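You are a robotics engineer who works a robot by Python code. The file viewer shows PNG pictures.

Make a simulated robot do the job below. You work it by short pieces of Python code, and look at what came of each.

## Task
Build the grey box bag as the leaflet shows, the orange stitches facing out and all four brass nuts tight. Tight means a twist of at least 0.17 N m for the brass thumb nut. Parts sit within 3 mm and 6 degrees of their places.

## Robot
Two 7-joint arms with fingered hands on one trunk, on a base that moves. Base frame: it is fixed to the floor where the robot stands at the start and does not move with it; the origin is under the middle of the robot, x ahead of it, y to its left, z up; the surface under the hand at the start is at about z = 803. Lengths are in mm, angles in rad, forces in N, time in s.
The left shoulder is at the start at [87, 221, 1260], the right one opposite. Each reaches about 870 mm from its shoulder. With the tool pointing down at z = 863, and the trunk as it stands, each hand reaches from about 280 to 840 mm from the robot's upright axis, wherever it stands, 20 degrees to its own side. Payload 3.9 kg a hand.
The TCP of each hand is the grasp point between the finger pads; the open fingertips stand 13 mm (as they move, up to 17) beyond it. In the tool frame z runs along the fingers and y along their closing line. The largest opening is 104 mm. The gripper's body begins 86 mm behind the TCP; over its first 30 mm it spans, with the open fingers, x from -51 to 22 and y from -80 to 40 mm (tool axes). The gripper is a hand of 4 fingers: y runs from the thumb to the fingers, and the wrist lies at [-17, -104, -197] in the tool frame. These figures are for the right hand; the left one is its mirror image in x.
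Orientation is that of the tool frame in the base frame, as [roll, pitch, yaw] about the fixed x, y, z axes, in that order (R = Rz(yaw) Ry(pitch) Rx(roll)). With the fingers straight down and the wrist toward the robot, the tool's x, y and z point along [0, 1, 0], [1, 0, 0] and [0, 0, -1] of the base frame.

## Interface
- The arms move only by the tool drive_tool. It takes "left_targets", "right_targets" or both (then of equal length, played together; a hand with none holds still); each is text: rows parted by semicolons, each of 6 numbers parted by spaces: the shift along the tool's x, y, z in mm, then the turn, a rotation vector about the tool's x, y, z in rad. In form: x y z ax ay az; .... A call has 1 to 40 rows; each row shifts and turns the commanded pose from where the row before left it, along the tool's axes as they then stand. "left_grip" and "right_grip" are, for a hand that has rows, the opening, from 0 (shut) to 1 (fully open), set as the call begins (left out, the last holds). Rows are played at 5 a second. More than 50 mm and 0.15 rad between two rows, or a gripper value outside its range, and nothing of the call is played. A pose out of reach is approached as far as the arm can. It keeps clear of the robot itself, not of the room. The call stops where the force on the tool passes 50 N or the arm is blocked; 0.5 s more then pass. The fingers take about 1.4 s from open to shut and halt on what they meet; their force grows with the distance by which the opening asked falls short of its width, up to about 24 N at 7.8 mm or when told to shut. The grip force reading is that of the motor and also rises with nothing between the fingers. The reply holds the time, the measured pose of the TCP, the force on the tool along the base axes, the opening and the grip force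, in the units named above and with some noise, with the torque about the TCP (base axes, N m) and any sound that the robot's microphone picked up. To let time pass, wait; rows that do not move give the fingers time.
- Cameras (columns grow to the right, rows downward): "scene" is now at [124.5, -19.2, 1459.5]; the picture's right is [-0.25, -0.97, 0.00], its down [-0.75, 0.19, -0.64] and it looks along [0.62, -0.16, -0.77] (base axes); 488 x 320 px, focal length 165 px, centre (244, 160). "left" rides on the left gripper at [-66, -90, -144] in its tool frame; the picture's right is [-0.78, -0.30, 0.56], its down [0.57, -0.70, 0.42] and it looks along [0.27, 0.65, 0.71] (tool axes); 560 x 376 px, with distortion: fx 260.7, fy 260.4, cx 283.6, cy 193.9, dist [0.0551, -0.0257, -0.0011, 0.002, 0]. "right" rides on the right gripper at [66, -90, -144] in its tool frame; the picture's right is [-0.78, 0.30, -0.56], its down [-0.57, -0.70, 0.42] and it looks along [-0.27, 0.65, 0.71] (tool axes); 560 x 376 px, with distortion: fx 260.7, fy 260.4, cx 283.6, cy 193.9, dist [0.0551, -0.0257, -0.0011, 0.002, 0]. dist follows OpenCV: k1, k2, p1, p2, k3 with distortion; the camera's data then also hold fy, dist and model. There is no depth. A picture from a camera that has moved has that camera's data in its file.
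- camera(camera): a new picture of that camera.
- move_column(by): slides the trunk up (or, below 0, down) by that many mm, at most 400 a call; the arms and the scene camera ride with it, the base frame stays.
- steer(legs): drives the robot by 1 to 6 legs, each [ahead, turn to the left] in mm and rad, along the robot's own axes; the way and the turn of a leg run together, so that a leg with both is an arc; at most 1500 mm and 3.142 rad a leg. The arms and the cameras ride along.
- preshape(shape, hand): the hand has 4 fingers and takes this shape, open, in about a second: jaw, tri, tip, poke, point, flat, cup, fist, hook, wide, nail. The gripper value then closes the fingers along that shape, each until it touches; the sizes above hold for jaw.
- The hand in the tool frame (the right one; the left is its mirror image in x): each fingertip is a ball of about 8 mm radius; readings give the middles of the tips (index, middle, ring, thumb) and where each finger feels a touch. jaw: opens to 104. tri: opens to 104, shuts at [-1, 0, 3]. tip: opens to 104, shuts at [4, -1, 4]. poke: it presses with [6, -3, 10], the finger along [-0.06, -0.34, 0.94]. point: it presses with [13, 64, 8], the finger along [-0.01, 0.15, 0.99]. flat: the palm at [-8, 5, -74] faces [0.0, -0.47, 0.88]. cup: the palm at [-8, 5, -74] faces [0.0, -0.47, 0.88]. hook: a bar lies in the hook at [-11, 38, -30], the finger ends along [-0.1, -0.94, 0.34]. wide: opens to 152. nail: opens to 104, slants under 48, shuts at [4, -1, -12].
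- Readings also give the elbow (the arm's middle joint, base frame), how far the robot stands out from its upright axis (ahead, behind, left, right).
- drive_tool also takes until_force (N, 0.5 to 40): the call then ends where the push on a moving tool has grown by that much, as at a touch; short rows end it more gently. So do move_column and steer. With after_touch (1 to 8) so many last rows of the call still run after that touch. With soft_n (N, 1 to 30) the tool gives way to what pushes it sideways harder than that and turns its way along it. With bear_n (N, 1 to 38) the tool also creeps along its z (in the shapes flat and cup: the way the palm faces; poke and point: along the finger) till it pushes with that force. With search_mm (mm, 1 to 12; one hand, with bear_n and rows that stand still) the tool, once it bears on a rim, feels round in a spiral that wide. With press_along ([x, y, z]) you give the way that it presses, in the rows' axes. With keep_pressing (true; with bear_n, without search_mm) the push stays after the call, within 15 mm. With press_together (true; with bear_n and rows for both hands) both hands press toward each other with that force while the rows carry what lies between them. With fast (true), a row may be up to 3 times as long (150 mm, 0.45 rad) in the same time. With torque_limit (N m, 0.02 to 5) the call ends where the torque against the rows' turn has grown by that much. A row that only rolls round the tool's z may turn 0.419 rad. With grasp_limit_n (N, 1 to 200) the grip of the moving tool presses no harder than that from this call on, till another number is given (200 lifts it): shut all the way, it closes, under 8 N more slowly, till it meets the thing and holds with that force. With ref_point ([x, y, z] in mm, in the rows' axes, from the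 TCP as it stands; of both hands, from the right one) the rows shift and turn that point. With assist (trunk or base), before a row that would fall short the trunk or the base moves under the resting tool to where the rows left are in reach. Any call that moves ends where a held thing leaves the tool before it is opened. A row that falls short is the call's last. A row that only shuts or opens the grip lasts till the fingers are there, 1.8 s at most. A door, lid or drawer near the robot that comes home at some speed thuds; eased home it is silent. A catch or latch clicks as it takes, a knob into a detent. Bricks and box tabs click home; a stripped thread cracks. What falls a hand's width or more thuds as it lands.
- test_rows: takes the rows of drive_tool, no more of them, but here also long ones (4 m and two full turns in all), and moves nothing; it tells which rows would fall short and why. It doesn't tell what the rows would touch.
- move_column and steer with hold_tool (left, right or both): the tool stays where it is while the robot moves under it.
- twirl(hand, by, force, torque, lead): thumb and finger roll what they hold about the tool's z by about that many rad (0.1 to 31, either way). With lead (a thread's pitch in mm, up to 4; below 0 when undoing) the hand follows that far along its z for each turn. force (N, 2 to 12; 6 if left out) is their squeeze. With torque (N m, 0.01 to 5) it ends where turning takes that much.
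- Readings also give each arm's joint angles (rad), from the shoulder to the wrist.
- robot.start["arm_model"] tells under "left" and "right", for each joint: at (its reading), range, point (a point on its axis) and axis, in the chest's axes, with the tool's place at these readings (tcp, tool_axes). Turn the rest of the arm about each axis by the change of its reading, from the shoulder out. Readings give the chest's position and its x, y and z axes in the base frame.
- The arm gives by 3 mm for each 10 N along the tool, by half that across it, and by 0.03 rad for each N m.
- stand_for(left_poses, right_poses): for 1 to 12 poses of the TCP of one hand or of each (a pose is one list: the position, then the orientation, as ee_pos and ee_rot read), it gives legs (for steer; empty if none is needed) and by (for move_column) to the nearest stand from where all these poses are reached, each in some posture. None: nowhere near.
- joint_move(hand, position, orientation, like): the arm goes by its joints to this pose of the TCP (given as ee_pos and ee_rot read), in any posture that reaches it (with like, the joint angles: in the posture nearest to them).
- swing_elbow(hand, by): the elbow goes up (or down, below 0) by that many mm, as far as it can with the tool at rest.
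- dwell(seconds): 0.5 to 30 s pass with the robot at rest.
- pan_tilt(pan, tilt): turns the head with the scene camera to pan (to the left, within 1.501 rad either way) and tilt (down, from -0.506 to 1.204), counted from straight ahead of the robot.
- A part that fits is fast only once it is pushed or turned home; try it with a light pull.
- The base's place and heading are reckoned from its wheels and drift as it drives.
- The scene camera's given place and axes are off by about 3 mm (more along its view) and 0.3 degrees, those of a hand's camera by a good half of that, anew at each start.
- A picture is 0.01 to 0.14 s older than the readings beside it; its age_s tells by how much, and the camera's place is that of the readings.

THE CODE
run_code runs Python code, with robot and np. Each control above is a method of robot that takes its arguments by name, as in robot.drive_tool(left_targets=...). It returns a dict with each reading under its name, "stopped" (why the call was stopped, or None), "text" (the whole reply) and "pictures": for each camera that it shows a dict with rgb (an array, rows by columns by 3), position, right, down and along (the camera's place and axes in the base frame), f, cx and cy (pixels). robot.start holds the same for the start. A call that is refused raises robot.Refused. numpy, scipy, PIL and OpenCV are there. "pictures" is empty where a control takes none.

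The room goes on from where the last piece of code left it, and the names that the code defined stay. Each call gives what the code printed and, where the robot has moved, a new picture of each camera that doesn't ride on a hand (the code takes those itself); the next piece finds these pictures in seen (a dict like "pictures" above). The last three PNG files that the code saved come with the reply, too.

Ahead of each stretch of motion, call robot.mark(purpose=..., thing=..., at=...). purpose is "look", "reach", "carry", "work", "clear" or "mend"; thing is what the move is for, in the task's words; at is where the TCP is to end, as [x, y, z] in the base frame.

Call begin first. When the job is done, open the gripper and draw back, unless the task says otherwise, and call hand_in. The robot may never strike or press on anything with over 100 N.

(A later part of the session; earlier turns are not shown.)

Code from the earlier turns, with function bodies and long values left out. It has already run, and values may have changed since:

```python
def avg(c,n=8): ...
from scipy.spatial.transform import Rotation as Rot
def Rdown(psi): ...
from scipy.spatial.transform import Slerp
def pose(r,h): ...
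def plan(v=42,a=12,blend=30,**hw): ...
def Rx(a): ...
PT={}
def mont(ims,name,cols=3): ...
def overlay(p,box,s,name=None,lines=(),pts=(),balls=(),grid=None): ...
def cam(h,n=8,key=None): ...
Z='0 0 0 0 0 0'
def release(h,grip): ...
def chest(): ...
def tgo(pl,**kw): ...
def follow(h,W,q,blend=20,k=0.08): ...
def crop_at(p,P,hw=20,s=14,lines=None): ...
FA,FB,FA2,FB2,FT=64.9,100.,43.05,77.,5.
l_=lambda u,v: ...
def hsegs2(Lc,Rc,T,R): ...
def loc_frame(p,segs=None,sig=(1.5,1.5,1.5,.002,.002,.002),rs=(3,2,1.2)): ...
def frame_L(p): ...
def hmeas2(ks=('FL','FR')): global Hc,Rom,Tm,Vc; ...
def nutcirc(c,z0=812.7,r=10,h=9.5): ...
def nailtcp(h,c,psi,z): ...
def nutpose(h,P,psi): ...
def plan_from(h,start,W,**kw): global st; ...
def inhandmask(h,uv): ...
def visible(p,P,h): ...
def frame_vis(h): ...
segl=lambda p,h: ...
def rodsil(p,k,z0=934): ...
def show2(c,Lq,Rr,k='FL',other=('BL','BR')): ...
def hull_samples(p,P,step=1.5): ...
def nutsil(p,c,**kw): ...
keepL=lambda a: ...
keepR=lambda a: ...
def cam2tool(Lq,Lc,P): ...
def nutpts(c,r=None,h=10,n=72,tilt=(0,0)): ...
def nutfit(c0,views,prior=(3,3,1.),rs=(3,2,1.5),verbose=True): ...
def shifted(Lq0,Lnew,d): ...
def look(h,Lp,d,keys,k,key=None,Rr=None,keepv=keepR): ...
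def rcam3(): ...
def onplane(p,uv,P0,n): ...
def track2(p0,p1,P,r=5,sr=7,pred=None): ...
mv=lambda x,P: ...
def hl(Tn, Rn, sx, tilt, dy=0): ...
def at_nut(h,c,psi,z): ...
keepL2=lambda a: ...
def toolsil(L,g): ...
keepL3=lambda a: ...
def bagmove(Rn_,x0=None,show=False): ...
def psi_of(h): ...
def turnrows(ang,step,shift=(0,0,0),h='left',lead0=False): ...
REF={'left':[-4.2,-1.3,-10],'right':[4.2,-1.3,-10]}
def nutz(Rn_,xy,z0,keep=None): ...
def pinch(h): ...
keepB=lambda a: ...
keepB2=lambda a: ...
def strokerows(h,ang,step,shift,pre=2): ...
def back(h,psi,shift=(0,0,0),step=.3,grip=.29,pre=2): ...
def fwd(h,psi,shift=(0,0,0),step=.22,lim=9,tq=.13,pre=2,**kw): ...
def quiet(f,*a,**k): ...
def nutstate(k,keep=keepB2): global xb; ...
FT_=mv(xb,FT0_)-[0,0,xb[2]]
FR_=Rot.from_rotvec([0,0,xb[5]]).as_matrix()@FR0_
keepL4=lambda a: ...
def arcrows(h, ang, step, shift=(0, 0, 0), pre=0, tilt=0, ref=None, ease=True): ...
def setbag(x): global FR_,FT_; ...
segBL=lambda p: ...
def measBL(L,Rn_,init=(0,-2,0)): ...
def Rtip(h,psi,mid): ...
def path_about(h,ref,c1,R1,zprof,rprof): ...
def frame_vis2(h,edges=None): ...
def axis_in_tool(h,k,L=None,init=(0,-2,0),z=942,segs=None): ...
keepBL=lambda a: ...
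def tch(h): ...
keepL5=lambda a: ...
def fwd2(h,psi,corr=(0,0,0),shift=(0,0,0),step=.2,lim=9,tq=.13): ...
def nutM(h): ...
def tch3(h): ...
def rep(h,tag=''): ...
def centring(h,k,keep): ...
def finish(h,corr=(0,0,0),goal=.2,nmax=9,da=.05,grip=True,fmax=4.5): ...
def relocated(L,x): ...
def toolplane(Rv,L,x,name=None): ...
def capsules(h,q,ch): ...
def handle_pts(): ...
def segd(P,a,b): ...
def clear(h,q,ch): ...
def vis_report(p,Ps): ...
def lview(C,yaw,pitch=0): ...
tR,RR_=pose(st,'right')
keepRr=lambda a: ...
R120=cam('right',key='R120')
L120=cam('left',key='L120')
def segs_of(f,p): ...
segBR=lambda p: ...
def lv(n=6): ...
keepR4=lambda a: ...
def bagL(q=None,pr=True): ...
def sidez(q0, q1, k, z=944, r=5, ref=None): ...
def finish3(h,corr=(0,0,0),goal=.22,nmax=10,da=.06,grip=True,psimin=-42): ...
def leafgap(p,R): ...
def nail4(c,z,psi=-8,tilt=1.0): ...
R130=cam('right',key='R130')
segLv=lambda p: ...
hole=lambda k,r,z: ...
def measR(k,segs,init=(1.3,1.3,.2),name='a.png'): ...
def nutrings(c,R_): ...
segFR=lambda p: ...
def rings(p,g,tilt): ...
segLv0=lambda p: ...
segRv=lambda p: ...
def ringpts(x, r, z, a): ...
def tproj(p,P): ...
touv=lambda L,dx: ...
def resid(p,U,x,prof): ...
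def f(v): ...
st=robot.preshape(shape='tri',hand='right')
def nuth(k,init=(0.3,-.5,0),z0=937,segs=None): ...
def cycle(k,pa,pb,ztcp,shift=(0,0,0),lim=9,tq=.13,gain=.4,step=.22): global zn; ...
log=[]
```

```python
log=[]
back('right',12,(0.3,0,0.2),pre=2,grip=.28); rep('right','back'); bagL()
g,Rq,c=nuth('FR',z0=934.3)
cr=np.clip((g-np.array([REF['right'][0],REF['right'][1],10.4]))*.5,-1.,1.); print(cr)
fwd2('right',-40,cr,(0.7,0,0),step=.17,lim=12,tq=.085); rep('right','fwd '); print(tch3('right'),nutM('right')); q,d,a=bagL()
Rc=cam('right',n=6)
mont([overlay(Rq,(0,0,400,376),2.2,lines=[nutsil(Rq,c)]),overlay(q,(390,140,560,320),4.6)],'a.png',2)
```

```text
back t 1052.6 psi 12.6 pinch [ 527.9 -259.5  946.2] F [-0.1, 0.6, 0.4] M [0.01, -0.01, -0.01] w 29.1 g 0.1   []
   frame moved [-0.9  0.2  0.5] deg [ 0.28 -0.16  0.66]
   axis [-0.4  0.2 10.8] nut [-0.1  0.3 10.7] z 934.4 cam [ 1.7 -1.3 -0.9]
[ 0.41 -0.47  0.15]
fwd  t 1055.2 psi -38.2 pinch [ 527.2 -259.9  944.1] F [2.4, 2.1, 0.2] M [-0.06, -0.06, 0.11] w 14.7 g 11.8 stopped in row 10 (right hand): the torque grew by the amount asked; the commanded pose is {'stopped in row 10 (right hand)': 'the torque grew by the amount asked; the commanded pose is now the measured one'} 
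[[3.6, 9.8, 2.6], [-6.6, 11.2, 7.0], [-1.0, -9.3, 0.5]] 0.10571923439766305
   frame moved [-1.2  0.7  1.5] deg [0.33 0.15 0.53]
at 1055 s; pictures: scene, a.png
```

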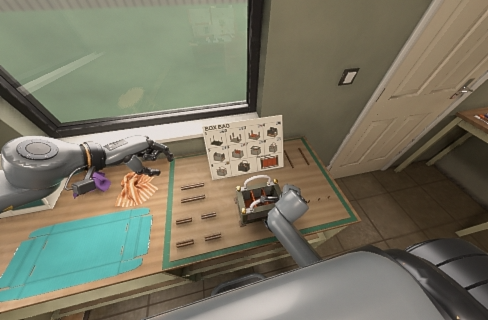

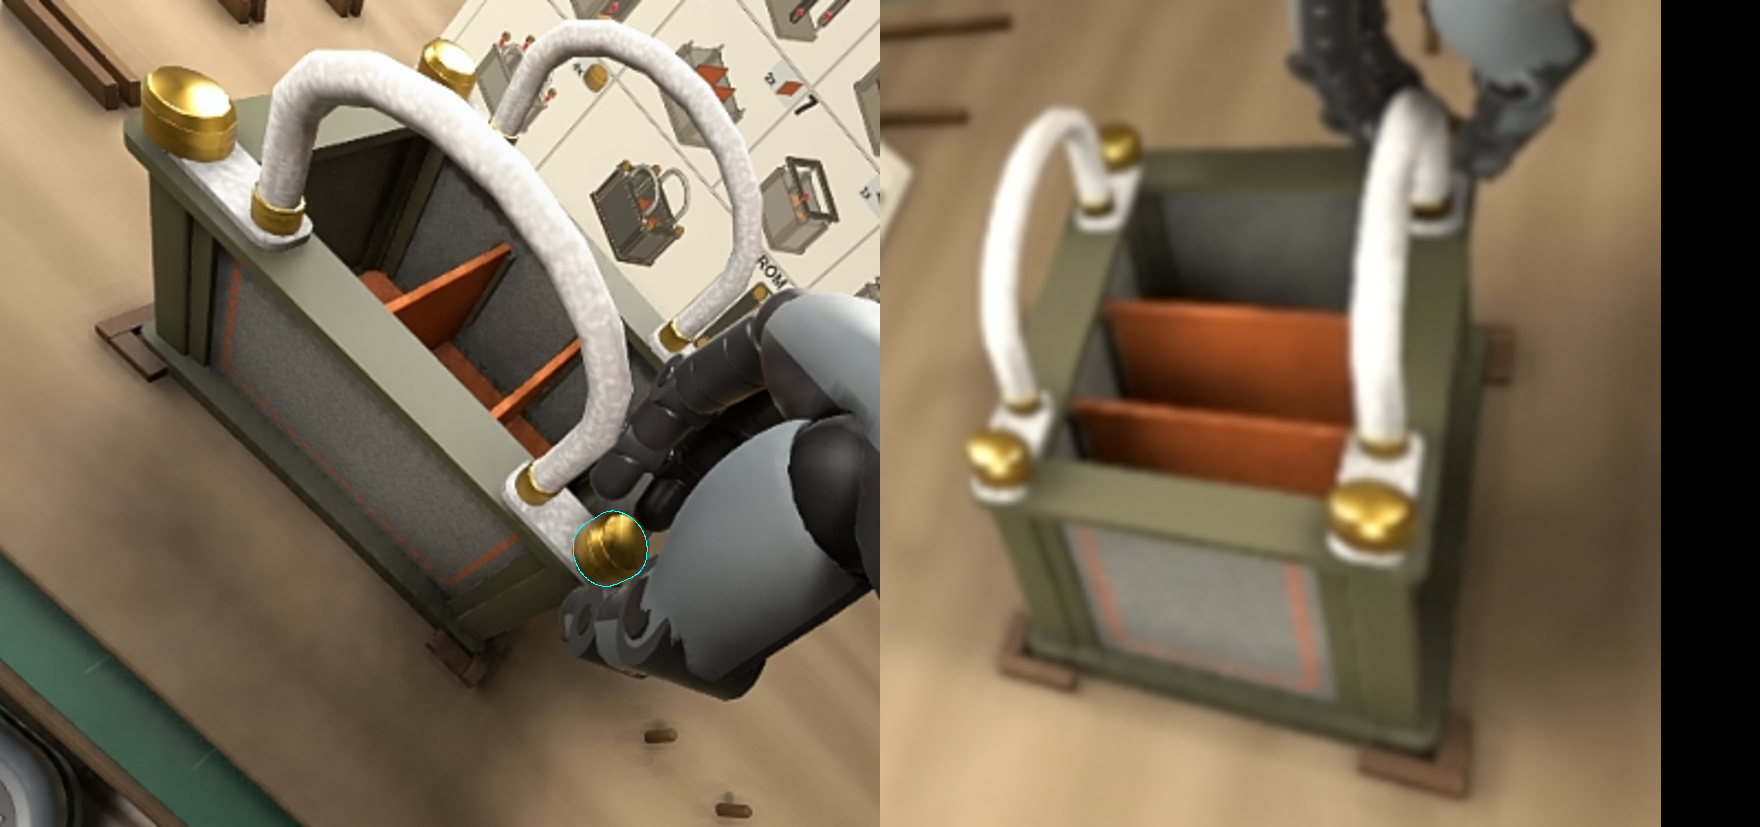

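```python
c0=pinch('right')
rows=path_about('right',[REF['right'][0],REF['right'][1],0],[c0[0]+0.2,c0[1],944.6],Rdown(8)@Rx(-2.5),[0,0,.3,.6,.9,1,1],[.012,.025,.2,.5,.8,1,1])
tgo({'right_targets':rows},right_grip=.28,quiet=True); rep('right','back')
g,Rq,c=nuth('FR',z0=934.3)
cr=np.clip((g-np.array([REF['right'][0],REF['right'][1]-.3,10.3]))*.6,-1.,1.); print(cr)
ms,ok=finish3('right',cr,nmax=11,goal=.225); print(np.round(ms,3),ok)
release('right',0.3); rep('right','open')
q,d,a=bagL(); g,Rq,c=nuth('FR',z0=934.3)
mont([overlay(q,(390,140,560,320),4.2),crop_at(Rq,c+[0,0,5],45,8,[nutsil(Rq,c)])],'a.png',2)
```

```text
back t 1057.0 psi 7.8 pinch [ 528.2 -260.   946.4] F [0.2, 0.1, 0.5] M [-0.01, 0.02, 0.0] w 29.0 g 0.1   []
   axis [-1.1 -0.4 11. ] nut [-1.4 -0.7 10.8] z 934.4 cam [ 1.3 -0.3 -0.9]
[-0.29 -0.97  0.33]
grip t 1057.8 psi 7.8 pinch [ 527.  -260.1  946.4] F [1.2, 0.3, 0.0] M [0.02, 0.04, 0.02] w 14.4 g 3.7   []
   M 0.019 [8.1, 16.7, 3.7] [-11.2, 15.3, 4.7] [0.4, -17.1, 2.7] [[3.7, 11.2, 2.8], [-7.1, 9.9, 3.1], [0.1, -8.9, 2.7]]
turn t 1058.7 psi 4.5 pinch [ 526.7 -260.3  944.7] F [-1.7, 2.7, 0.7] M [0.04, 0.01, 0.09] w 13.6 g 23.8   []
   M 0.088 [7.8, 14.5, 2.9] [-11.9, 13.7, 4.2] [-0.1, -15.0, 1.9] [[3.8, 10.9, 2.3], [-8.3, 10.0, 2.2], [-0.2, -9.6, 2.1]]
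turn t 1059.3 psi 1.1 pinch [ 526.5 -260.   944.5] F [0.3, -0.1, -0.1] M [-0.02, 0.02, 0.06] w 13.5 g 23.7   []
   M 0.060 [7.8, 14.5, 2.9] [-11.9, 13.7, 4.2] [-1.1, -14.2, 2.4] [[3.8, 11.0, 1.2], [-7.7, 9.9, 3.4], [-1.0, -9.7, 1.1]]
turn t 1059.9 psi -2.1 pinch [ 526.6 -259.9  944.5] F [0.8, 2.9, -0.5] M [-0.02, -0.04, 0.07] w 13.5 g 24.1   []
   M 0.065 [7.8, 14.5, 2.9] [-11.9, 13.7, 4.2] [-1.1, -14.2, 2.4] [[4.3, 10.9, 2.0], [-8.4, 10.0, 3.2], [-1.1, -8.8, 1.4]]
turn t 1060.8 psi -5.6 pinch [ 526.6 -260.   944.5] F [0.4, 0.7, -0.3] M [0.01, -0.01, 0.09] w 13.5 g 24.0   []
   M 0.089 [7.8, 14.5, 2.9] [-11.9, 13.7, 4.2] [-0.2, -13.6, 1.0] [[3.4, 10.2, 1.7], [-8.0, 9.7, 2.8], [0.3, -8.9, 1.3]]
turn t 1061.5 psi -9.1 pinch [ 527.7 -259.4  944.4] F [-0.8, -0.3, -0.3] M [0.01, 0.01, 0.13] w 13.5 g 24.1   []
   M 0.131 [7.8, 14.5, 2.9] [-11.9, 13.7, 4.2] [-0.2, -13.6, 1.0] [[4.7, 10.8, 2.8], [-8.2, 10.3, 3.3], [0.2, -9.5, 1.8]]
turn t 1062.1 psi -12.4 pinch [ 527.5 -259.2  944.4] F [1.5, 1.4, 0.6] M [-0.03, 0.03, 0.17] w 13.5 g 24.0   []
   M 0.167 [7.8, 14.5, 2.9] [-11.9, 13.7, 4.2] [-0.2, -13.6, 1.0] [[4.3, 11.1, 2.9], [-8.1, 10.3, 2.9], [0.2, -9.4, 1.7]]
turn t 1062.7 psi -15.6 pinch [ 527.6 -259.1  944.5] F [0.9, 1.4, -0.2] M [0.01, -0.02, 0.1] w 13.4 g 24.2   []
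   M 0.097 [7.8, 14.5, 2.9] [-11.9, 13.7, 4.2] [-0.3, -13.9, 1.5] [[4.9, 10.7, 2.0], [-7.7, 10.1, 3.4], [0.2, -9.0, 1.6]]
turn t 1063.4 psi -19.3 pinch [ 527.6 -259.3  944.4] F [0.1, -0.4, 0.6] M [-0.02, -0.04, 0.18] w 13.4 g 24.1   []
   M 0.180 [7.8, 14.5, 2.9] [-11.9, 13.7, 4.2] [-0.2, -15.0, 2.7] [[5.2, 10.4, 2.1], [-8.3, 10.5, 3.0], [0.8, -8.3, 2.1]]
turn t 1064.4 psi -22.6 pinch [ 527.9 -259.2  944.6] F [-0.8, 0.9, 0.3] M [-0.02, -0.02, 0.2] w 13.1 g 23.7   []
   M 0.200 [7.8, 14.5, 2.9] [-11.9, 13.7, 4.2] [-0.2, -15.0, 2.7] [[4.7, 11.2, 2.0], [-7.8, 10.4, 4.2], [-0.5, -9.5, 1.6]]
turn t 1065.0 psi -26.0 pinch [ 526.4 -260.6  945. ] F [-1.3, 0.3, -1.5] M [-0.01, 0.0, 0.2] w 12.7 g 23.4   []
   M 0.201 [7.6, 13.2, 3.1] [-11.9, 13.7, 4.2] [-0.7, -14.0, 1.7] [[5.5, 11.2, 2.5], [-7.9, 10.2, 5.6], [0.5, -8.7, 2.3]]
turn t 1065.7 psi -29.7 pinch [ 526.2 -260.2  945.1] F [1.2, 1.0, -1.7] M [-0.02, -0.03, 0.23] w 12.6 g 23.9   []
   M 0.228 [7.6, 13.2, 3.1] [-11.4, 15.1, 4.6] [-0.7, -14.0, 1.7] [[4.7, 11.0, 2.3], [-8.4, 11.2, 6.4], [-1.8, -8.0, 2.3]]
[0.09 0.06 0.07 0.09 0.13 0.17 0.1  0.18 0.2  0.2  0.23] False
open t 1067.6 psi -30.0 pinch [ 526.1 -258.8  943.6] F [-0.1, -0.3, 0.1] M [-0.03, 0.01, 0.01] w 33.0 g 0.0   []
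   frame moved [-1.1  0.9  1.7] deg [0.42 0.01 0.59]
   axis [-1.7  2.8 10.4] nut [-1.8  2.7  9.5] z 935.2 cam [ 0.8 -0.5  1.2]
at 1068 s; pictures: scene, a.png
```

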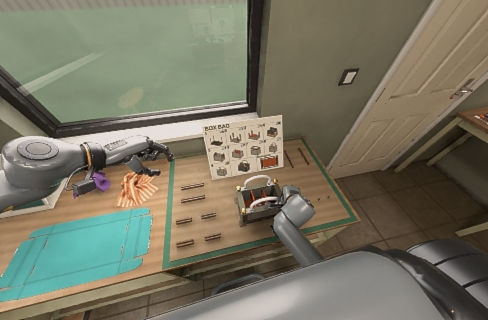

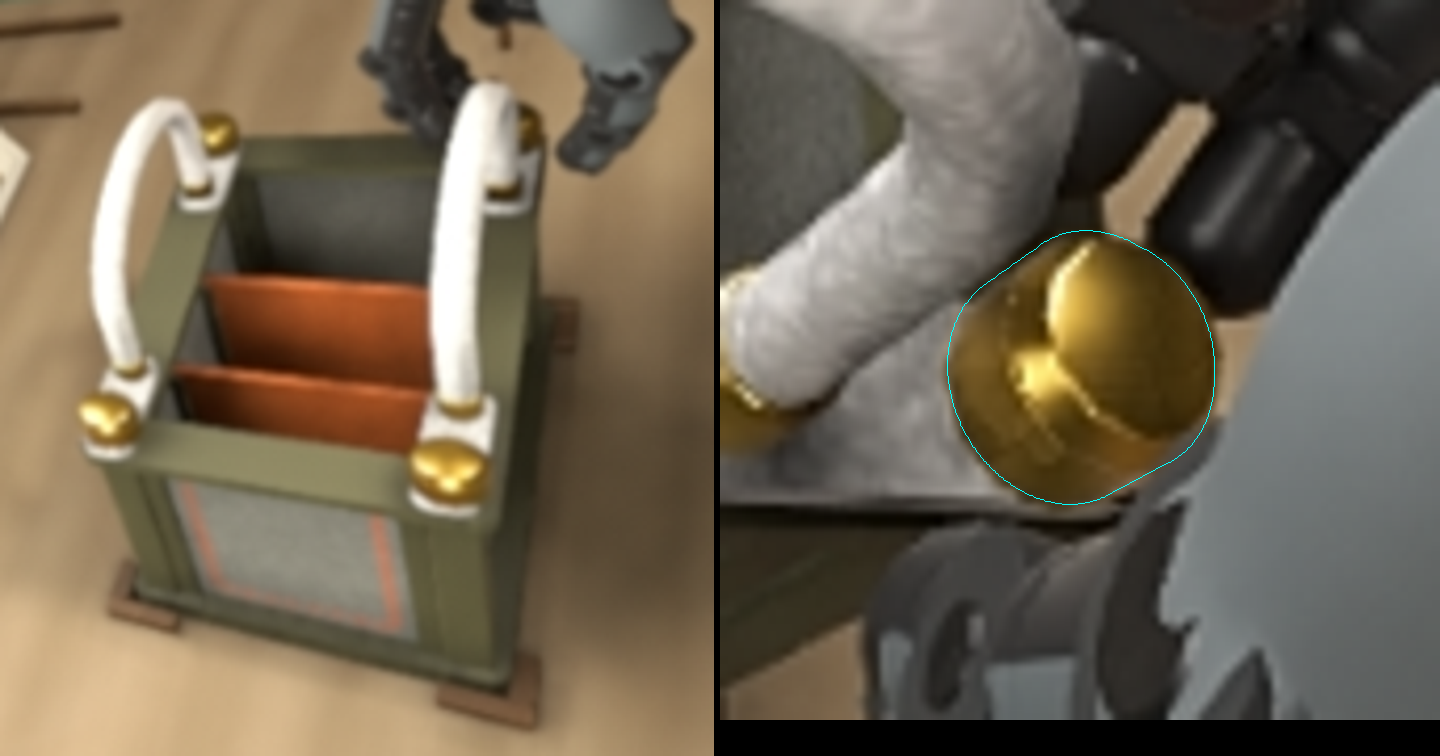

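```python
c0=pinch('right')
rows=path_about('right',[REF['right'][0],REF['right'][1],0],[c0[0]+0.9,c0[1]-0.8,945.0],Rdown(10)@Rx(-3),[.1,.35,.65,.9,1,1],[.06,.3,.6,.88,1,1])
tgo({'right_targets':rows},right_grip=.28,quiet=True); rep('right','back')
g,Rq,c=nuth('FR',z0=934.3)
cr=np.clip((g-np.array([REF['right'][0],REF['right'][1]-.3,10.6]))*.6,-1.,1.); print(cr)
ms,ok=finish3('right',cr,nmax=8,goal=.24); print(np.round(ms,3),ok)
release('right',0.3); rep('right','open')
q,d,a=bagL(); g,Rq,c=nuth('FR',z0=934.3)
mont([overlay(q,(390,140,560,320),4.2),crop_at(Rq,c+[0,0,5],45,8,[nutsil(Rq,c)])],'a.png',2)
```

```text
back t 1069.2 psi 10.3 pinch [ 527.7 -262.   947.4] F [-0.6, 0.4, -0.1] M [0.02, 0.0, 0.01] w 28.5 g 0.0   []
   axis [-0.6  0.5 11.7] nut [-1.1  0.1 11.3] z 934.6 cam [ 0.8  1.  -1.1]
[-0.11 -0.47  0.45]
grip t 1070.5 psi 10.2 pinch [ 524.5 -260.9  946.4] F [-2.3, -1.1, 0.1] M [0.01, 0.03, 0.05] w 14.2 g 23.9   []
   M 0.053 [8.4, 14.7, 2.9] [-10.9, 14.4, 3.7] [-0.8, -14.3, 1.9] [[5.9, 10.8, 2.8], [-8.6, 10.1, 3.1], [0.1, -8.7, 2.5]]
turn t 1071.2 psi 6.7 pinch [ 527.  -260.1  946.2] F [-2.3, 0.7, -0.4] M [0.01, 0.04, 0.03] w 13.0 g 24.2   []
   M 0.031 [8.4, 14.7, 2.9] [-10.9, 14.4, 3.7] [-0.8, -13.7, 3.2] [[6.3, 9.6, 2.9], [-8.9, 9.8, 3.8], [-1.0, -9.7, 2.4]]
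turn t 1071.9 psi 3.5 pinch [ 526.8 -259.8  946. ] F [-1.2, 1.8, -0.1] M [-0.01, -0.02, 0.07] w 13.4 g 24.3   []
   M 0.068 [8.4, 14.7, 2.9] [-11.4, 14.2, 4.3] [0.3, -12.9, 1.8] [[4.4, 11.1, 2.6], [-9.8, 11.2, 2.9], [-1.5, -8.7, 2.1]]
turn t 1072.7 psi -0.1 pinch [ 526.2 -260.7  946.4] F [0.6, 1.6, -0.1] M [-0.04, -0.03, 0.13] w 13.1 g 23.8   []
   M 0.127 [8.5, 14.3, 3.5] [-11.4, 14.2, 4.3] [-0.9, -13.5, 2.2] [[4.5, 11.1, 1.7], [-9.0, 11.2, 4.0], [-2.2, -7.4, 1.2]]
turn t 1073.4 psi -3.3 pinch [ 526.2 -260.4  946.1] F [-0.7, 1.4, 0.0] M [-0.04, -0.05, 0.14] w 13.1 g 24.1   []
   M 0.139 [8.5, 14.3, 3.5] [-11.4, 14.2, 4.3] [-1.9, -12.3, 2.7] [[5.5, 11.6, 2.3], [-8.1, 10.8, 3.2], [-1.9, -8.9, 0.7]]
turn t 1074.3 psi -7.0 pinch [ 526.4 -260.5  945.8] F [-0.3, 0.0, -0.5] M [-0.05, 0.04, 0.17] w 13.1 g 23.6   []
   M 0.170 [8.5, 14.3, 3.5] [-10.8, 14.6, 2.8] [-1.2, -12.9, 2.1] [[5.2, 11.4, 0.9], [-8.2, 12.2, 3.2], [-1.7, -7.4, 1.0]]
turn t 1075.0 psi -10.4 pinch [ 527.  -259.8  945.7] F [-0.9, 1.1, -0.1] M [-0.04, 0.01, 0.18] w 12.9 g 24.4   []
   M 0.180 [8.5, 14.3, 3.5] [-11.0, 14.3, 3.4] [-0.3, -13.7, 2.5] [[6.1, 10.9, 1.2], [-7.3, 11.0, 6.6], [0.4, -8.3, 0.9]]
turn t 1075.7 psi -13.6 pinch [ 526.4 -259.1  944.9] F [0.1, -0.1, -0.8] M [-0.05, 0.01, 0.19] w 12.6 g 24.4   []
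   M 0.190 [8.5, 14.3, 3.5] [-10.7, 14.0, 4.2] [0.8, -13.0, 2.4] [[5.4, 10.8, 1.5], [-8.1, 10.7, 3.3], [0.1, -8.9, 1.0]]
turn t 1076.4 psi -17.1 pinch [ 526.8 -258.7  945.2] F [0.1, 1.7, -1.2] M [-0.04, -0.01, 0.25] w 12.5 g 23.9   []
   M 0.248 [8.5, 14.3, 3.5] [-10.7, 14.0, 4.2] [-0.5, -11.9, 2.1] [[4.9, 11.0, 1.2], [-8.0, 11.2, 3.5], [-0.7, -8.9, 1.0]]
[0.03 0.07 0.13 0.14 0.17 0.18 0.19 0.25] False
open t 1078.4 psi -17.5 pinch [ 525.  -259.9  946.7] F [-0.5, -0.1, 0.0] M [-0.01, -0.03, 0.02] w 32.9 g 0.0   []
   frame moved [-0.9  0.8  1.4] deg [ 0.37 -0.01  0.47]
   axis [-1.1  1.5 11.9] nut [-1.3  1.3 11.3] z 934.9 cam [ 2.8 -0.6 -0.4]
at 1078 s; pictures: scene, a.png
```

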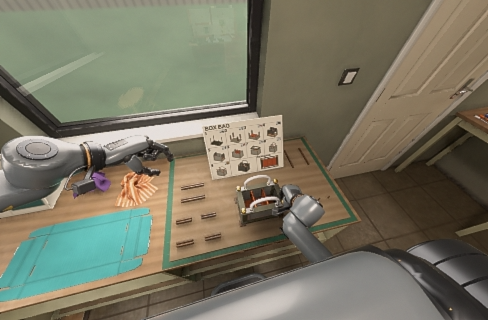

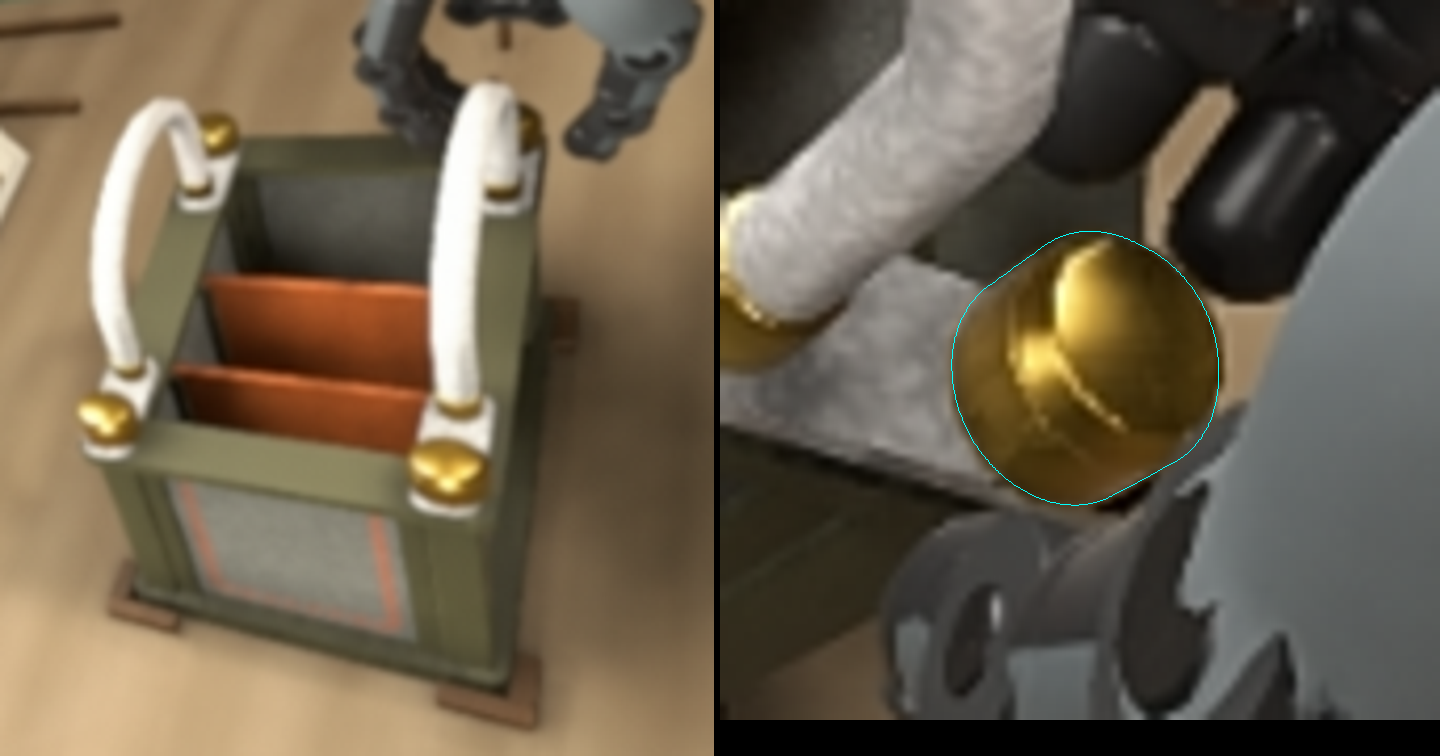

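```python
t,R=pose(st,'right'); tE=np.array([560,-420,1000.]); RE=RR_ if False else Rot.from_euler('xyz',[2.703,-0.153,2.405]).as_matrix()
robot.mark(purpose='clear',thing='finished box bag',at=tE.tolist())
tgo(plan(right=[(t+[0,-4,30],R)],v=20,a=8),quiet=True)
t,R=pose(st,'right'); sl=Slerp([0,1],Rot.from_matrix([R,RE]))
W=[(t+[5,-70,20],sl(.25).as_matrix()),(tE,RE)]
for p_,ps,q_1,el in follow('right',W,st['right_joint angles'],k=0)[::14]: print(p_.round(),q_1.round(2),el.round(),min(clear('right',q_1,chest()).values()))
pl=plan(right=W,blend=25,a=10); n=len(pl['right_targets'].split(';')); pl['left_targets']='; '.join([Z]*n)
tgo(pl,right_grip=1,left_grip=1)
Rc=cam('right',n=12); Lc=cam('left',n=12); S=avg('scene',12)
overlay(Rc,(0,0,330,376),4,'r.png'); overlay(Lc,(380,130,560,330),6,'l.png'); overlay(S,(180,100,380,270),7,'a.png')
```

```text
[ 524. -264.  976.] [-0.57  0.44 -0.36  2.31 -0.27 -1.08  0.81] [  71. -325. 1153.] 74
[ 528. -315.  990.] [-0.67  0.67 -0.15  2.35  0.12 -0.83  0.64] [  58. -385. 1199.] 123
[ 534. -347.  996.] [-0.74  0.93 -0.02  2.29  0.51 -0.53  0.46] [  66. -440. 1257.] 159
[ 541. -368.  997.] [-0.79  1.34 -0.03  2.18  0.9  -0.13  0.29] [ 118. -495. 1346.] 175
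[ 549. -388.  998.] [-0.48  1.74 -0.52  1.99  0.82  0.4   0.51] [ 205. -511. 1418.] 196
[ 556. -409.  999.] [-0.19  1.67 -0.8   1.71  0.38  0.7   0.8 ] [ 216. -513. 1391.] 218
t 1082.5 stopped None
right [ 560.4 -417.9  999.8] [2.707, -0.153, 2.402] F [-0.7 -0.4 -0.2] M [0.0, -0.01, 0.01] w 103.5 g 0.0
left [ 610.2  134.5 1223.4] [2.822, 0.179, 0.724] F [-0.1 -1.1 -0.2] M [0.02, 0.0, 0.0] w 94.7 g 0.1
left joints allow a turn about the tool's z of: [5.76, 0.0]
right joints allow a turn about the tool's z of: [0.698, -4.887]
at 1086 s; pictures: scene, r.png, l.png, a.png
```

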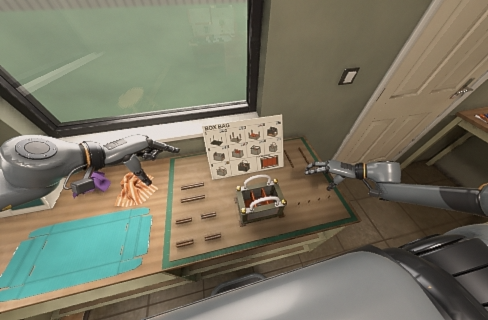

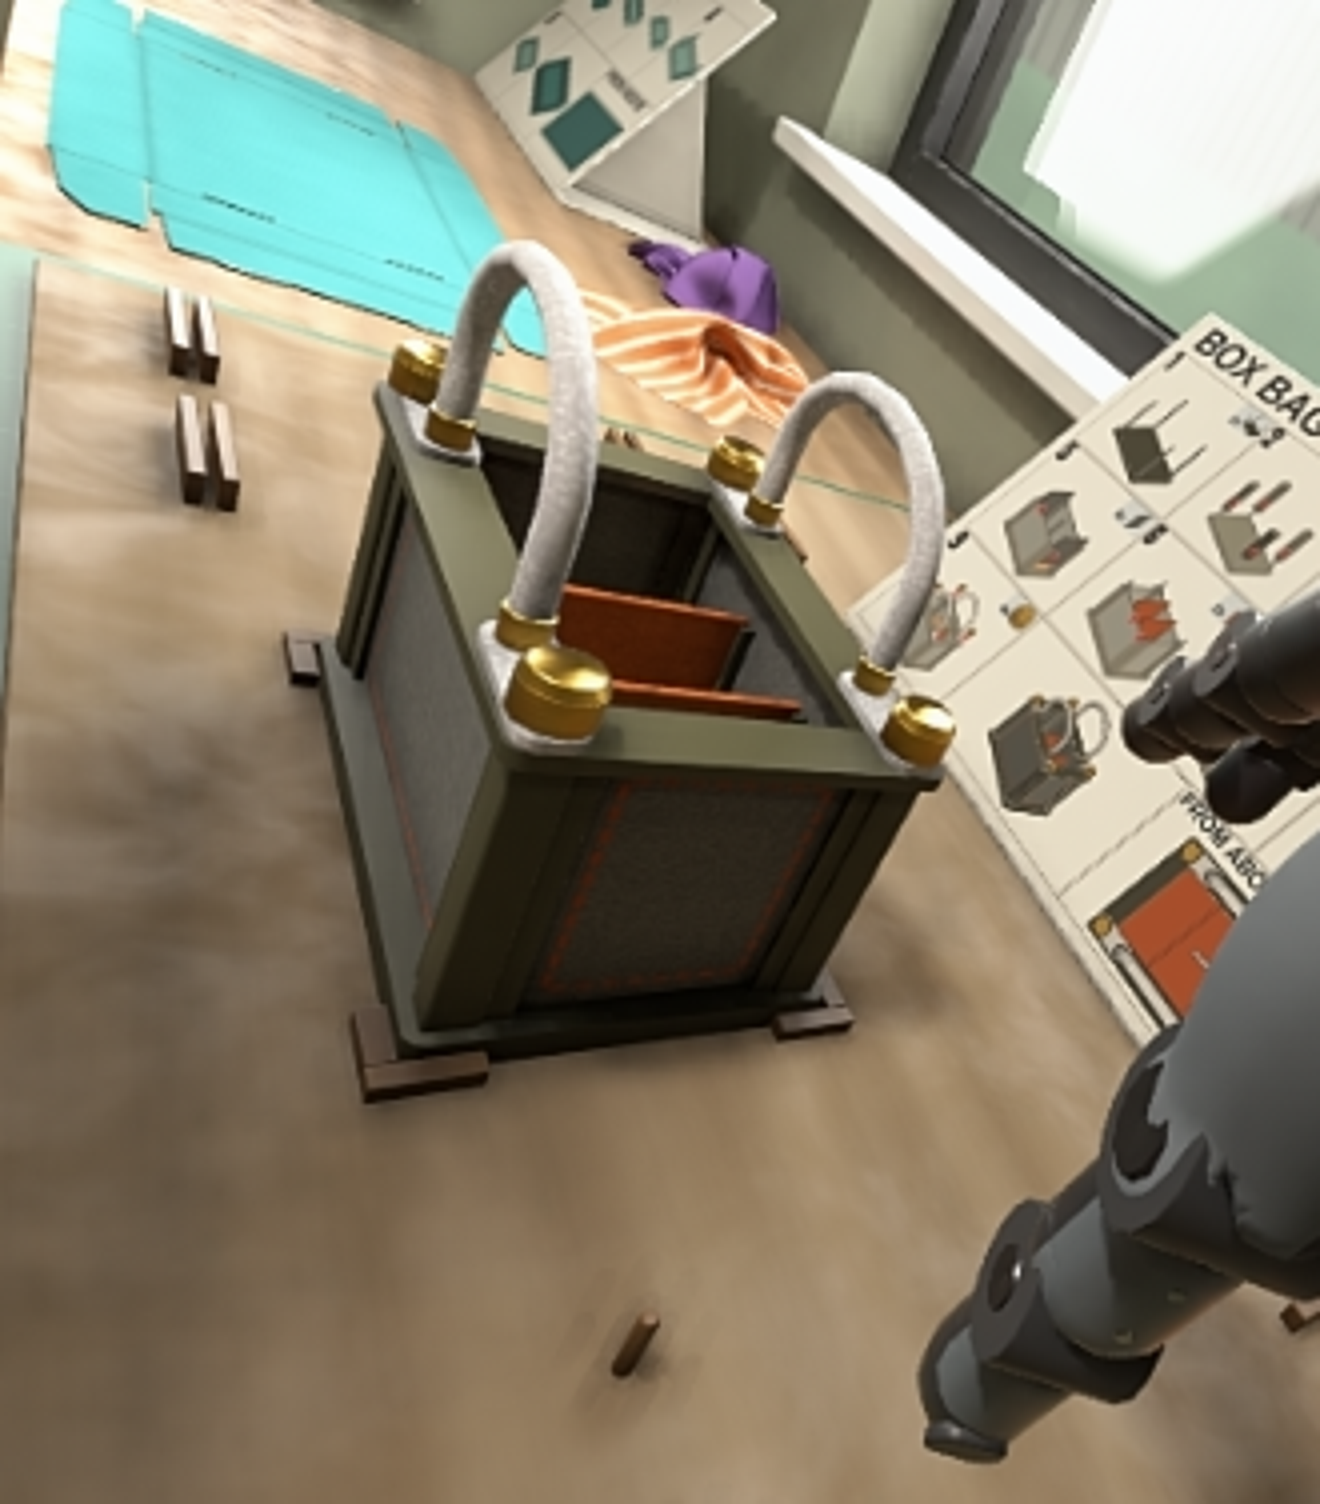

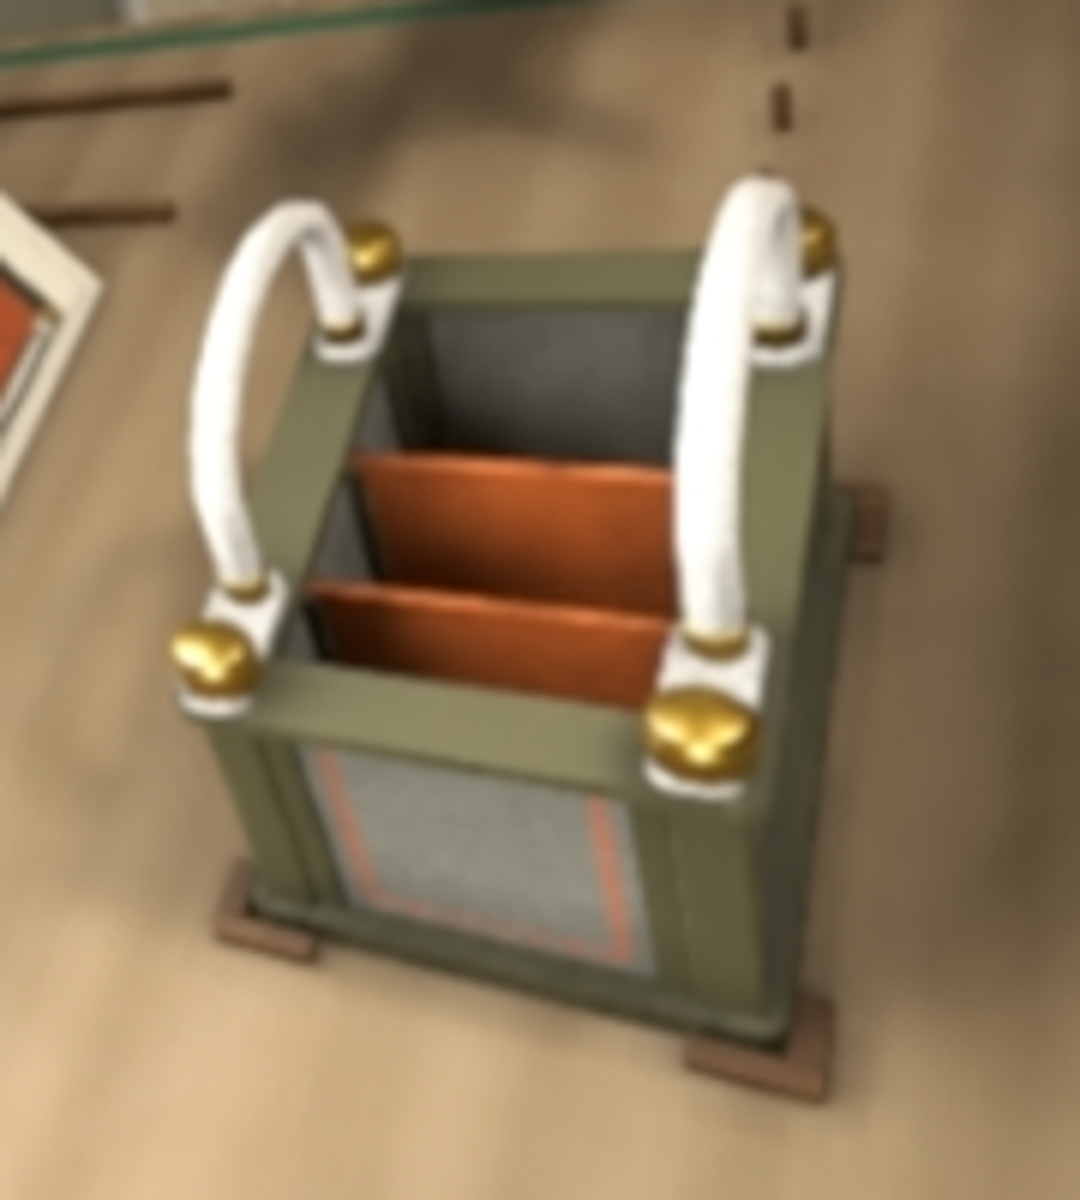

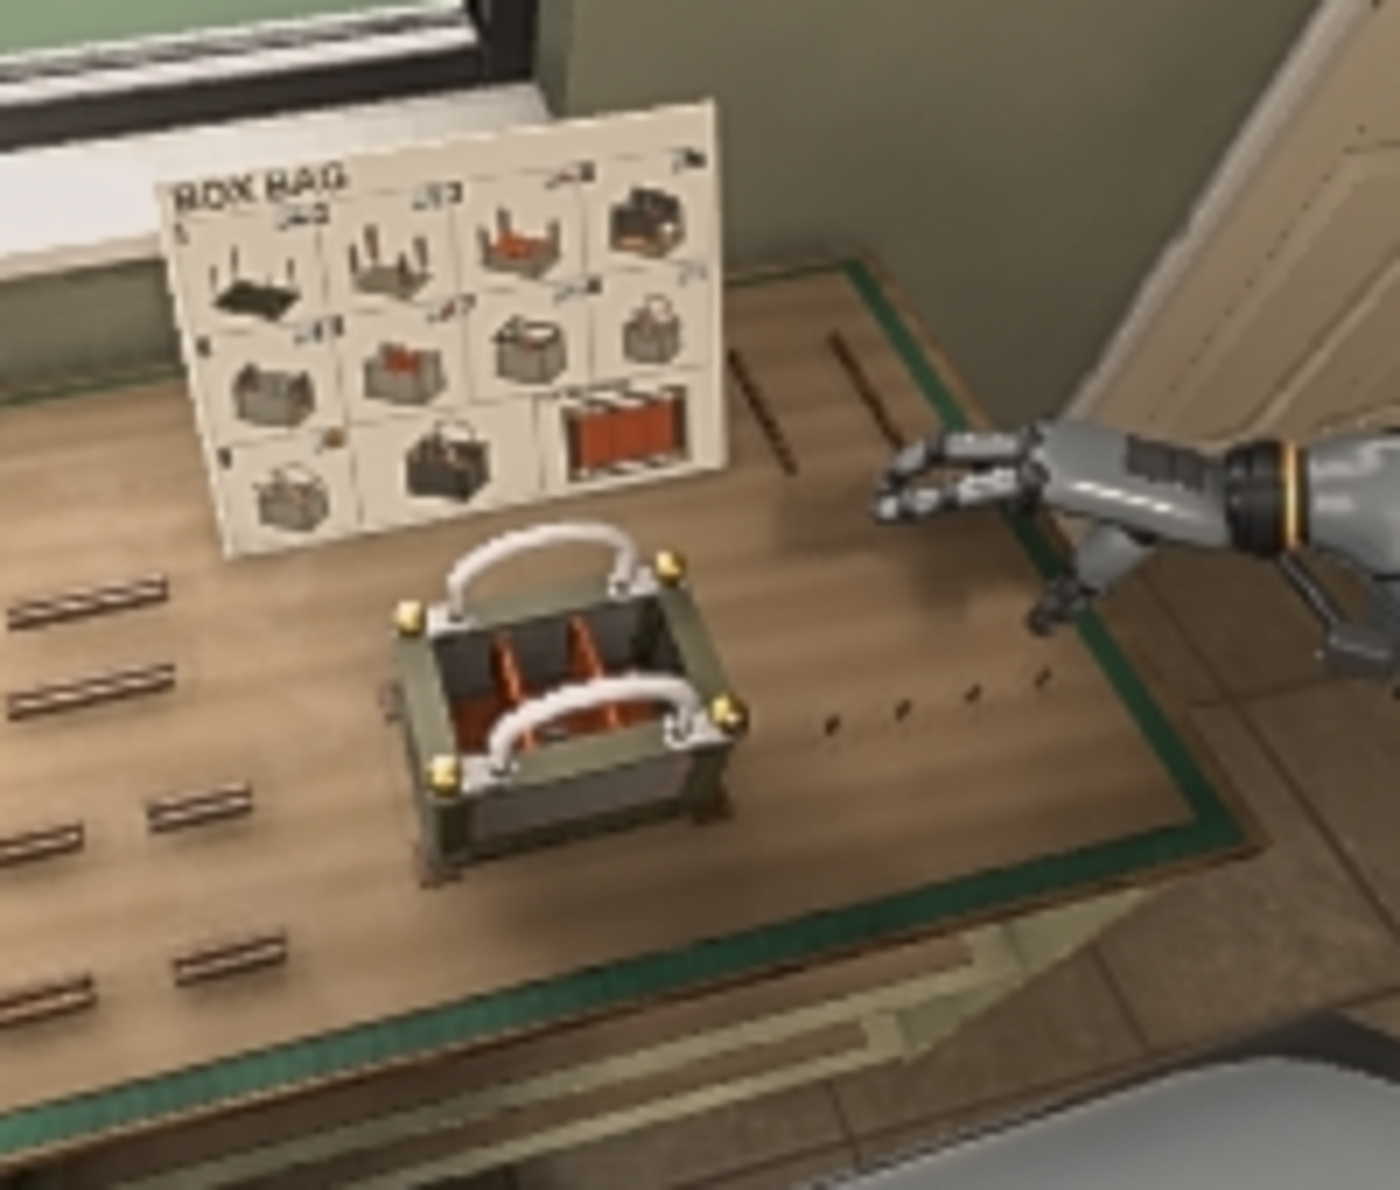

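```python
segE=lambda p:[(p,[-FA,80,0],[-FA,-80,0]),(p,[-FA2,45,0],[-FA2,-5,0]),(p,[FA2,40,0],[FA2,-45,0]),(p,[-35,-FB,0],[40,-FB,0]),(p,[-30,-FB2,0],[38,-FB2,0]),(p,[8,FB2,0],[38,FB2,0])]
T,R,x,res=edgefit_q(FT_,FR_,segE(Rc),prior=(4,4,4,.05,.05,.05),rs=(5,2.5,1.2),pivot=(0,0,0)); print('frame',T.round(1),'tilt deg',np.degrees(R[:2,2]).round(2))
Rq=loc_frame(Rc,segE,rs=(5,2.5,1.2),sig=(2,2,1.5,.004,.004,.004))
Lq=loc_frame(Lc,segLv,rs=(4,2.5,1.2),sig=(2,2,1.5,.004,.004,.004))
cs={}
for k in ('FL','BL','BR','FR'):
    cs[k]=nutfit(np.r_[PT[k+'t'][:2],934.3],[(Rq,None),(Lq,None)],prior=(.7,.7,2),verbose=False); print(k,cs[k].round(1))
H=handle_pts(); n_=len(H)//2
L_=[nutsil(Rq,c) for c in cs.values()]+[(H[:25],(255,0,0)),(H[n_:n_+25],(255,0,0))]
overlay(Rq,(60,40,270,290),6,'r.png',lines=L_)
overlay(Lq,(390,145,540,320),7,'l.png',lines=[nutsil(Lq,c) for c in cs.values()]+L_[4:])
```

```text
frame [ 582.2 -174.4  929.8] tilt deg [0.   0.09]
loc_frame [-0.01  0.29  0.09] [ 0.72 -0.45 -5.66] [-0.0, 0.04, -0.03, 0.01, -0.02, 0.08]
loc_frame [ 3.22  0.94 -1.38] [-0.39 -3.3  -4.32] [-0.12, 0.13, 0.11, -0.09, -0.08, 0.14, 0.03, 0.03]
FL [534.9 -85.4 934.2]
BL [640.9 -88.8 935.3]
BR [ 633.9 -264.9  934.7]
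FR [ 527.5 -261.1  934.4]
at 1086 s; pictures: r.png, l.png
```

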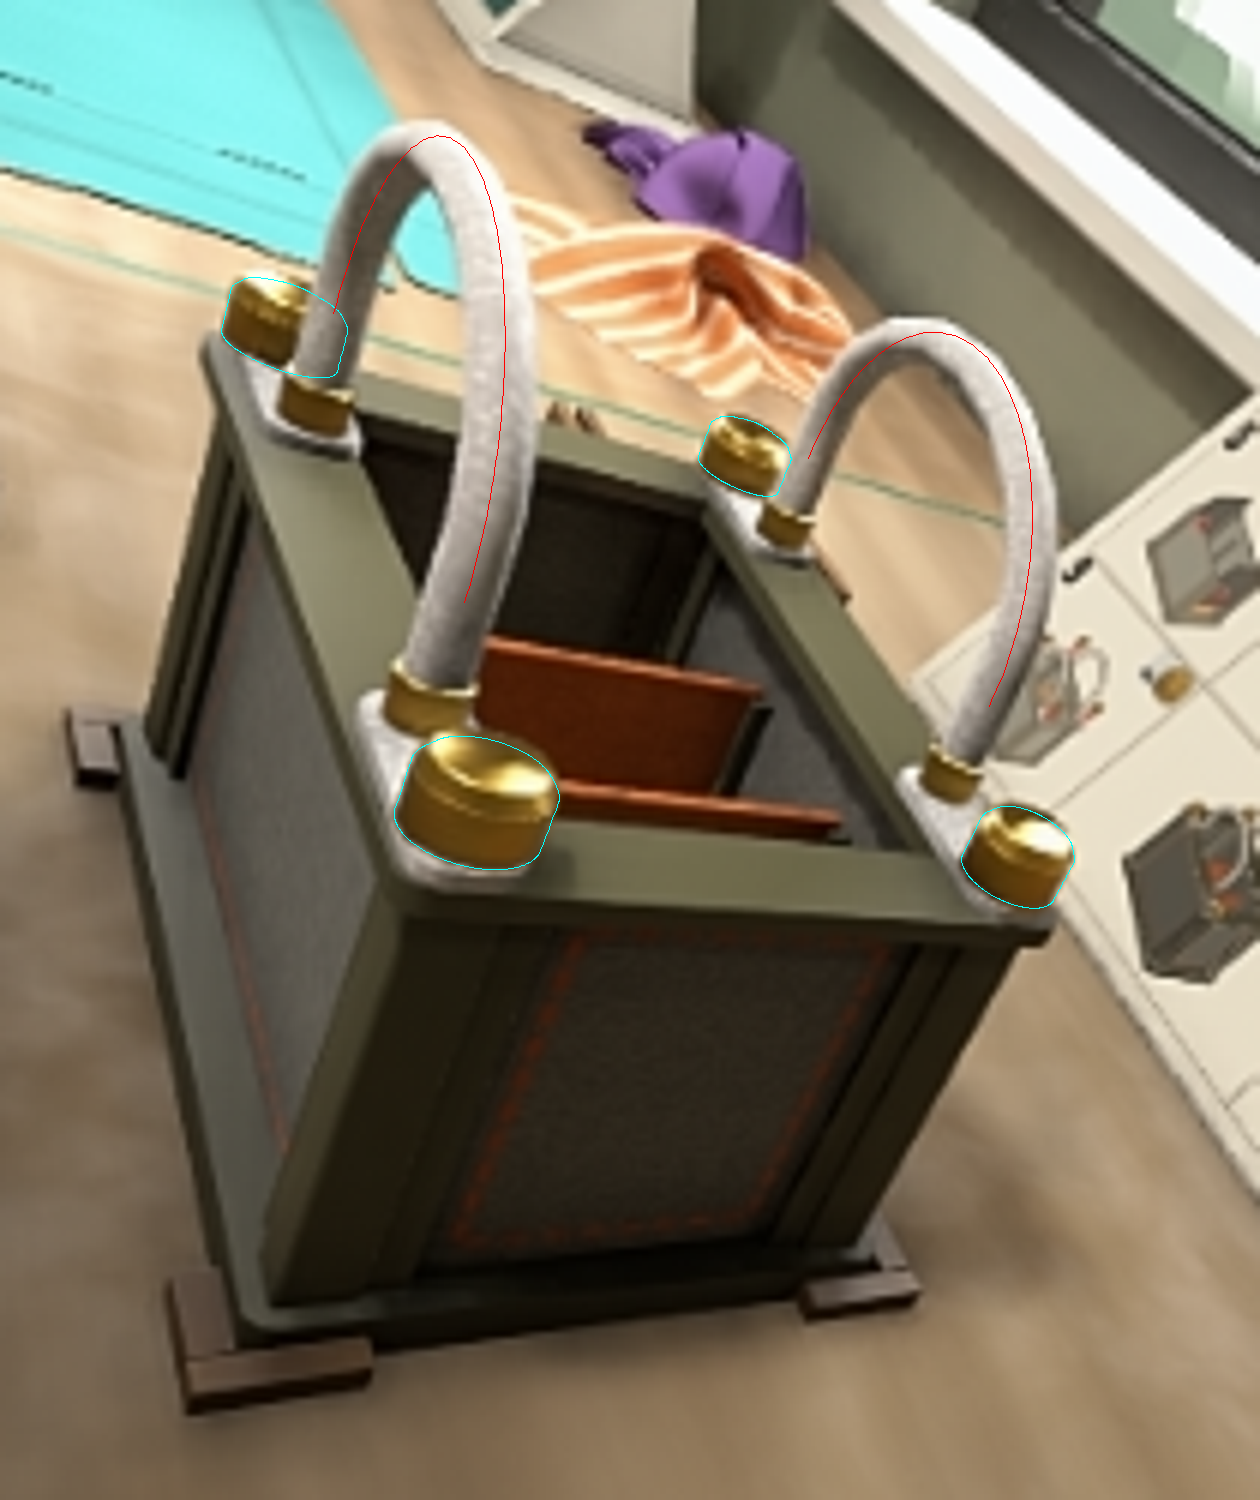

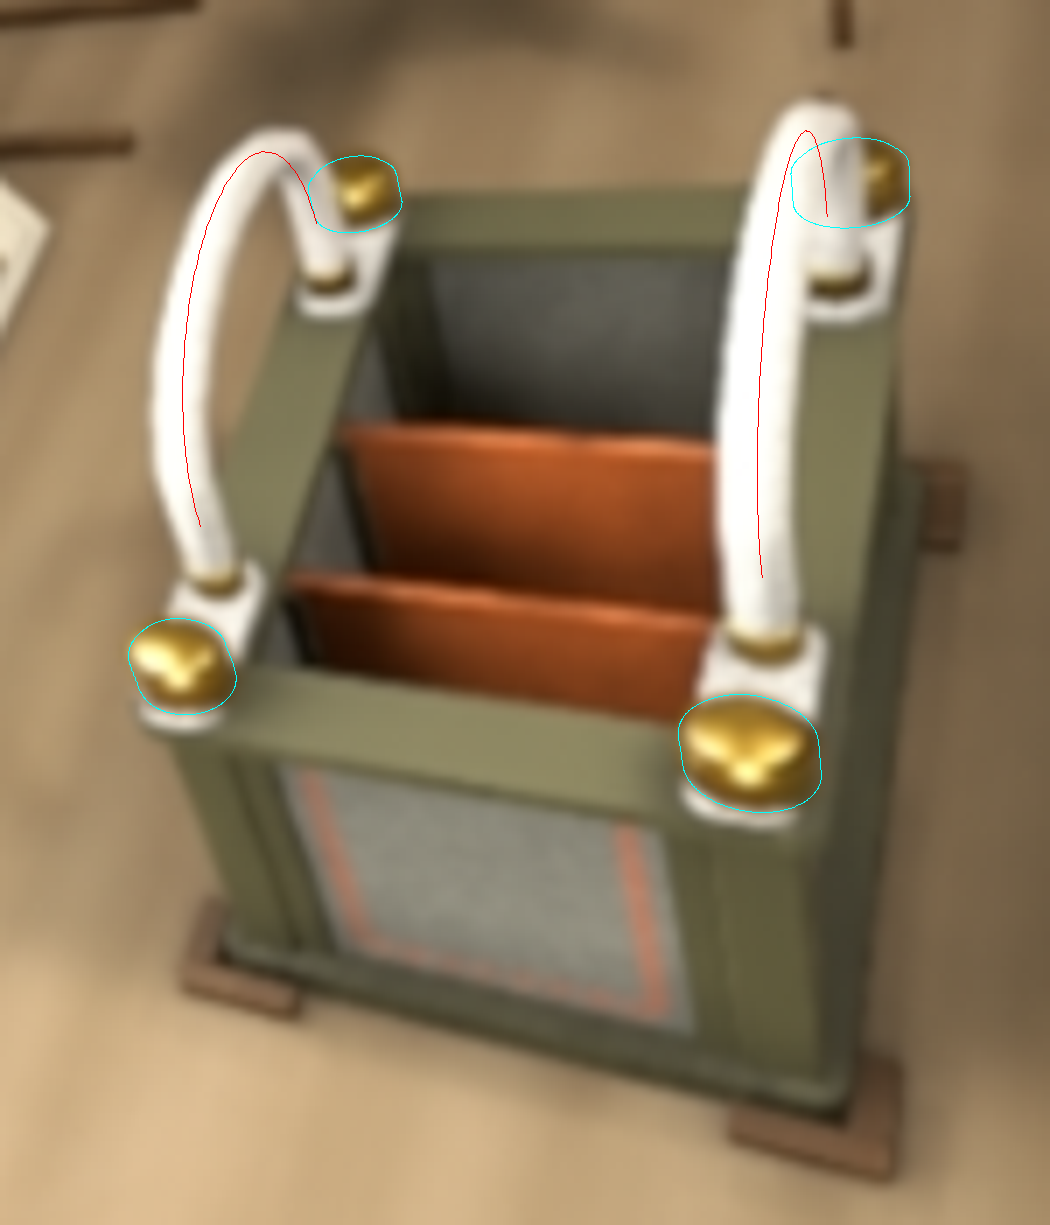

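```python
ims=[]
for p,k,segs,init in ((R120,'BL',segBR,(0,-2,.5)),(R130,'FL',segFR,(.5,-.5,.3))):
    g,q,_=quiet(axis_in_tool,'right',k,p,init=init,segs=segs)
    c=nutfit(np.r_[PT[k+'t'][:2],934.3],[(q,None)],prior=(.3,.3,2),verbose=False); print(k,c.round(2),(c-PT[k+'t']).round(2))
    ims.append(crop_at(q,np.r_[PT[k+'t'][:2],937],40,11,[nutsil(q,c)]))
mont(ims,'a.png',2)
La=quiet(loc_frame,L120,segLv0,rs=(4,2.5,1.2),sig=(2,2,1.5,.003,.003,.003)); ims=[]
for k in ('BL','FL'):
    c=nutfit(np.r_[PT[k+'t'][:2],934.3],[(La,None)],prior=(.4,.4,2),verbose=False); print('side view',k,c.round(2)); ims.append(crop_at(La,c+[0,0,4],24,18,[nutsil(La,c)]))
mont(ims,'b.png',2)
```

```text
BL [642.08 -88.11 932.9 ] [  0.92  -0.84 -10.05]
FL [535.76 -84.36 934.13] [ 0.65 -0.54 -9.09]
side view BL [640.57 -88.   935.99]
side view FL [535.15 -83.81 935.75]
at 1086 s; pictures: a.png, b.png
```

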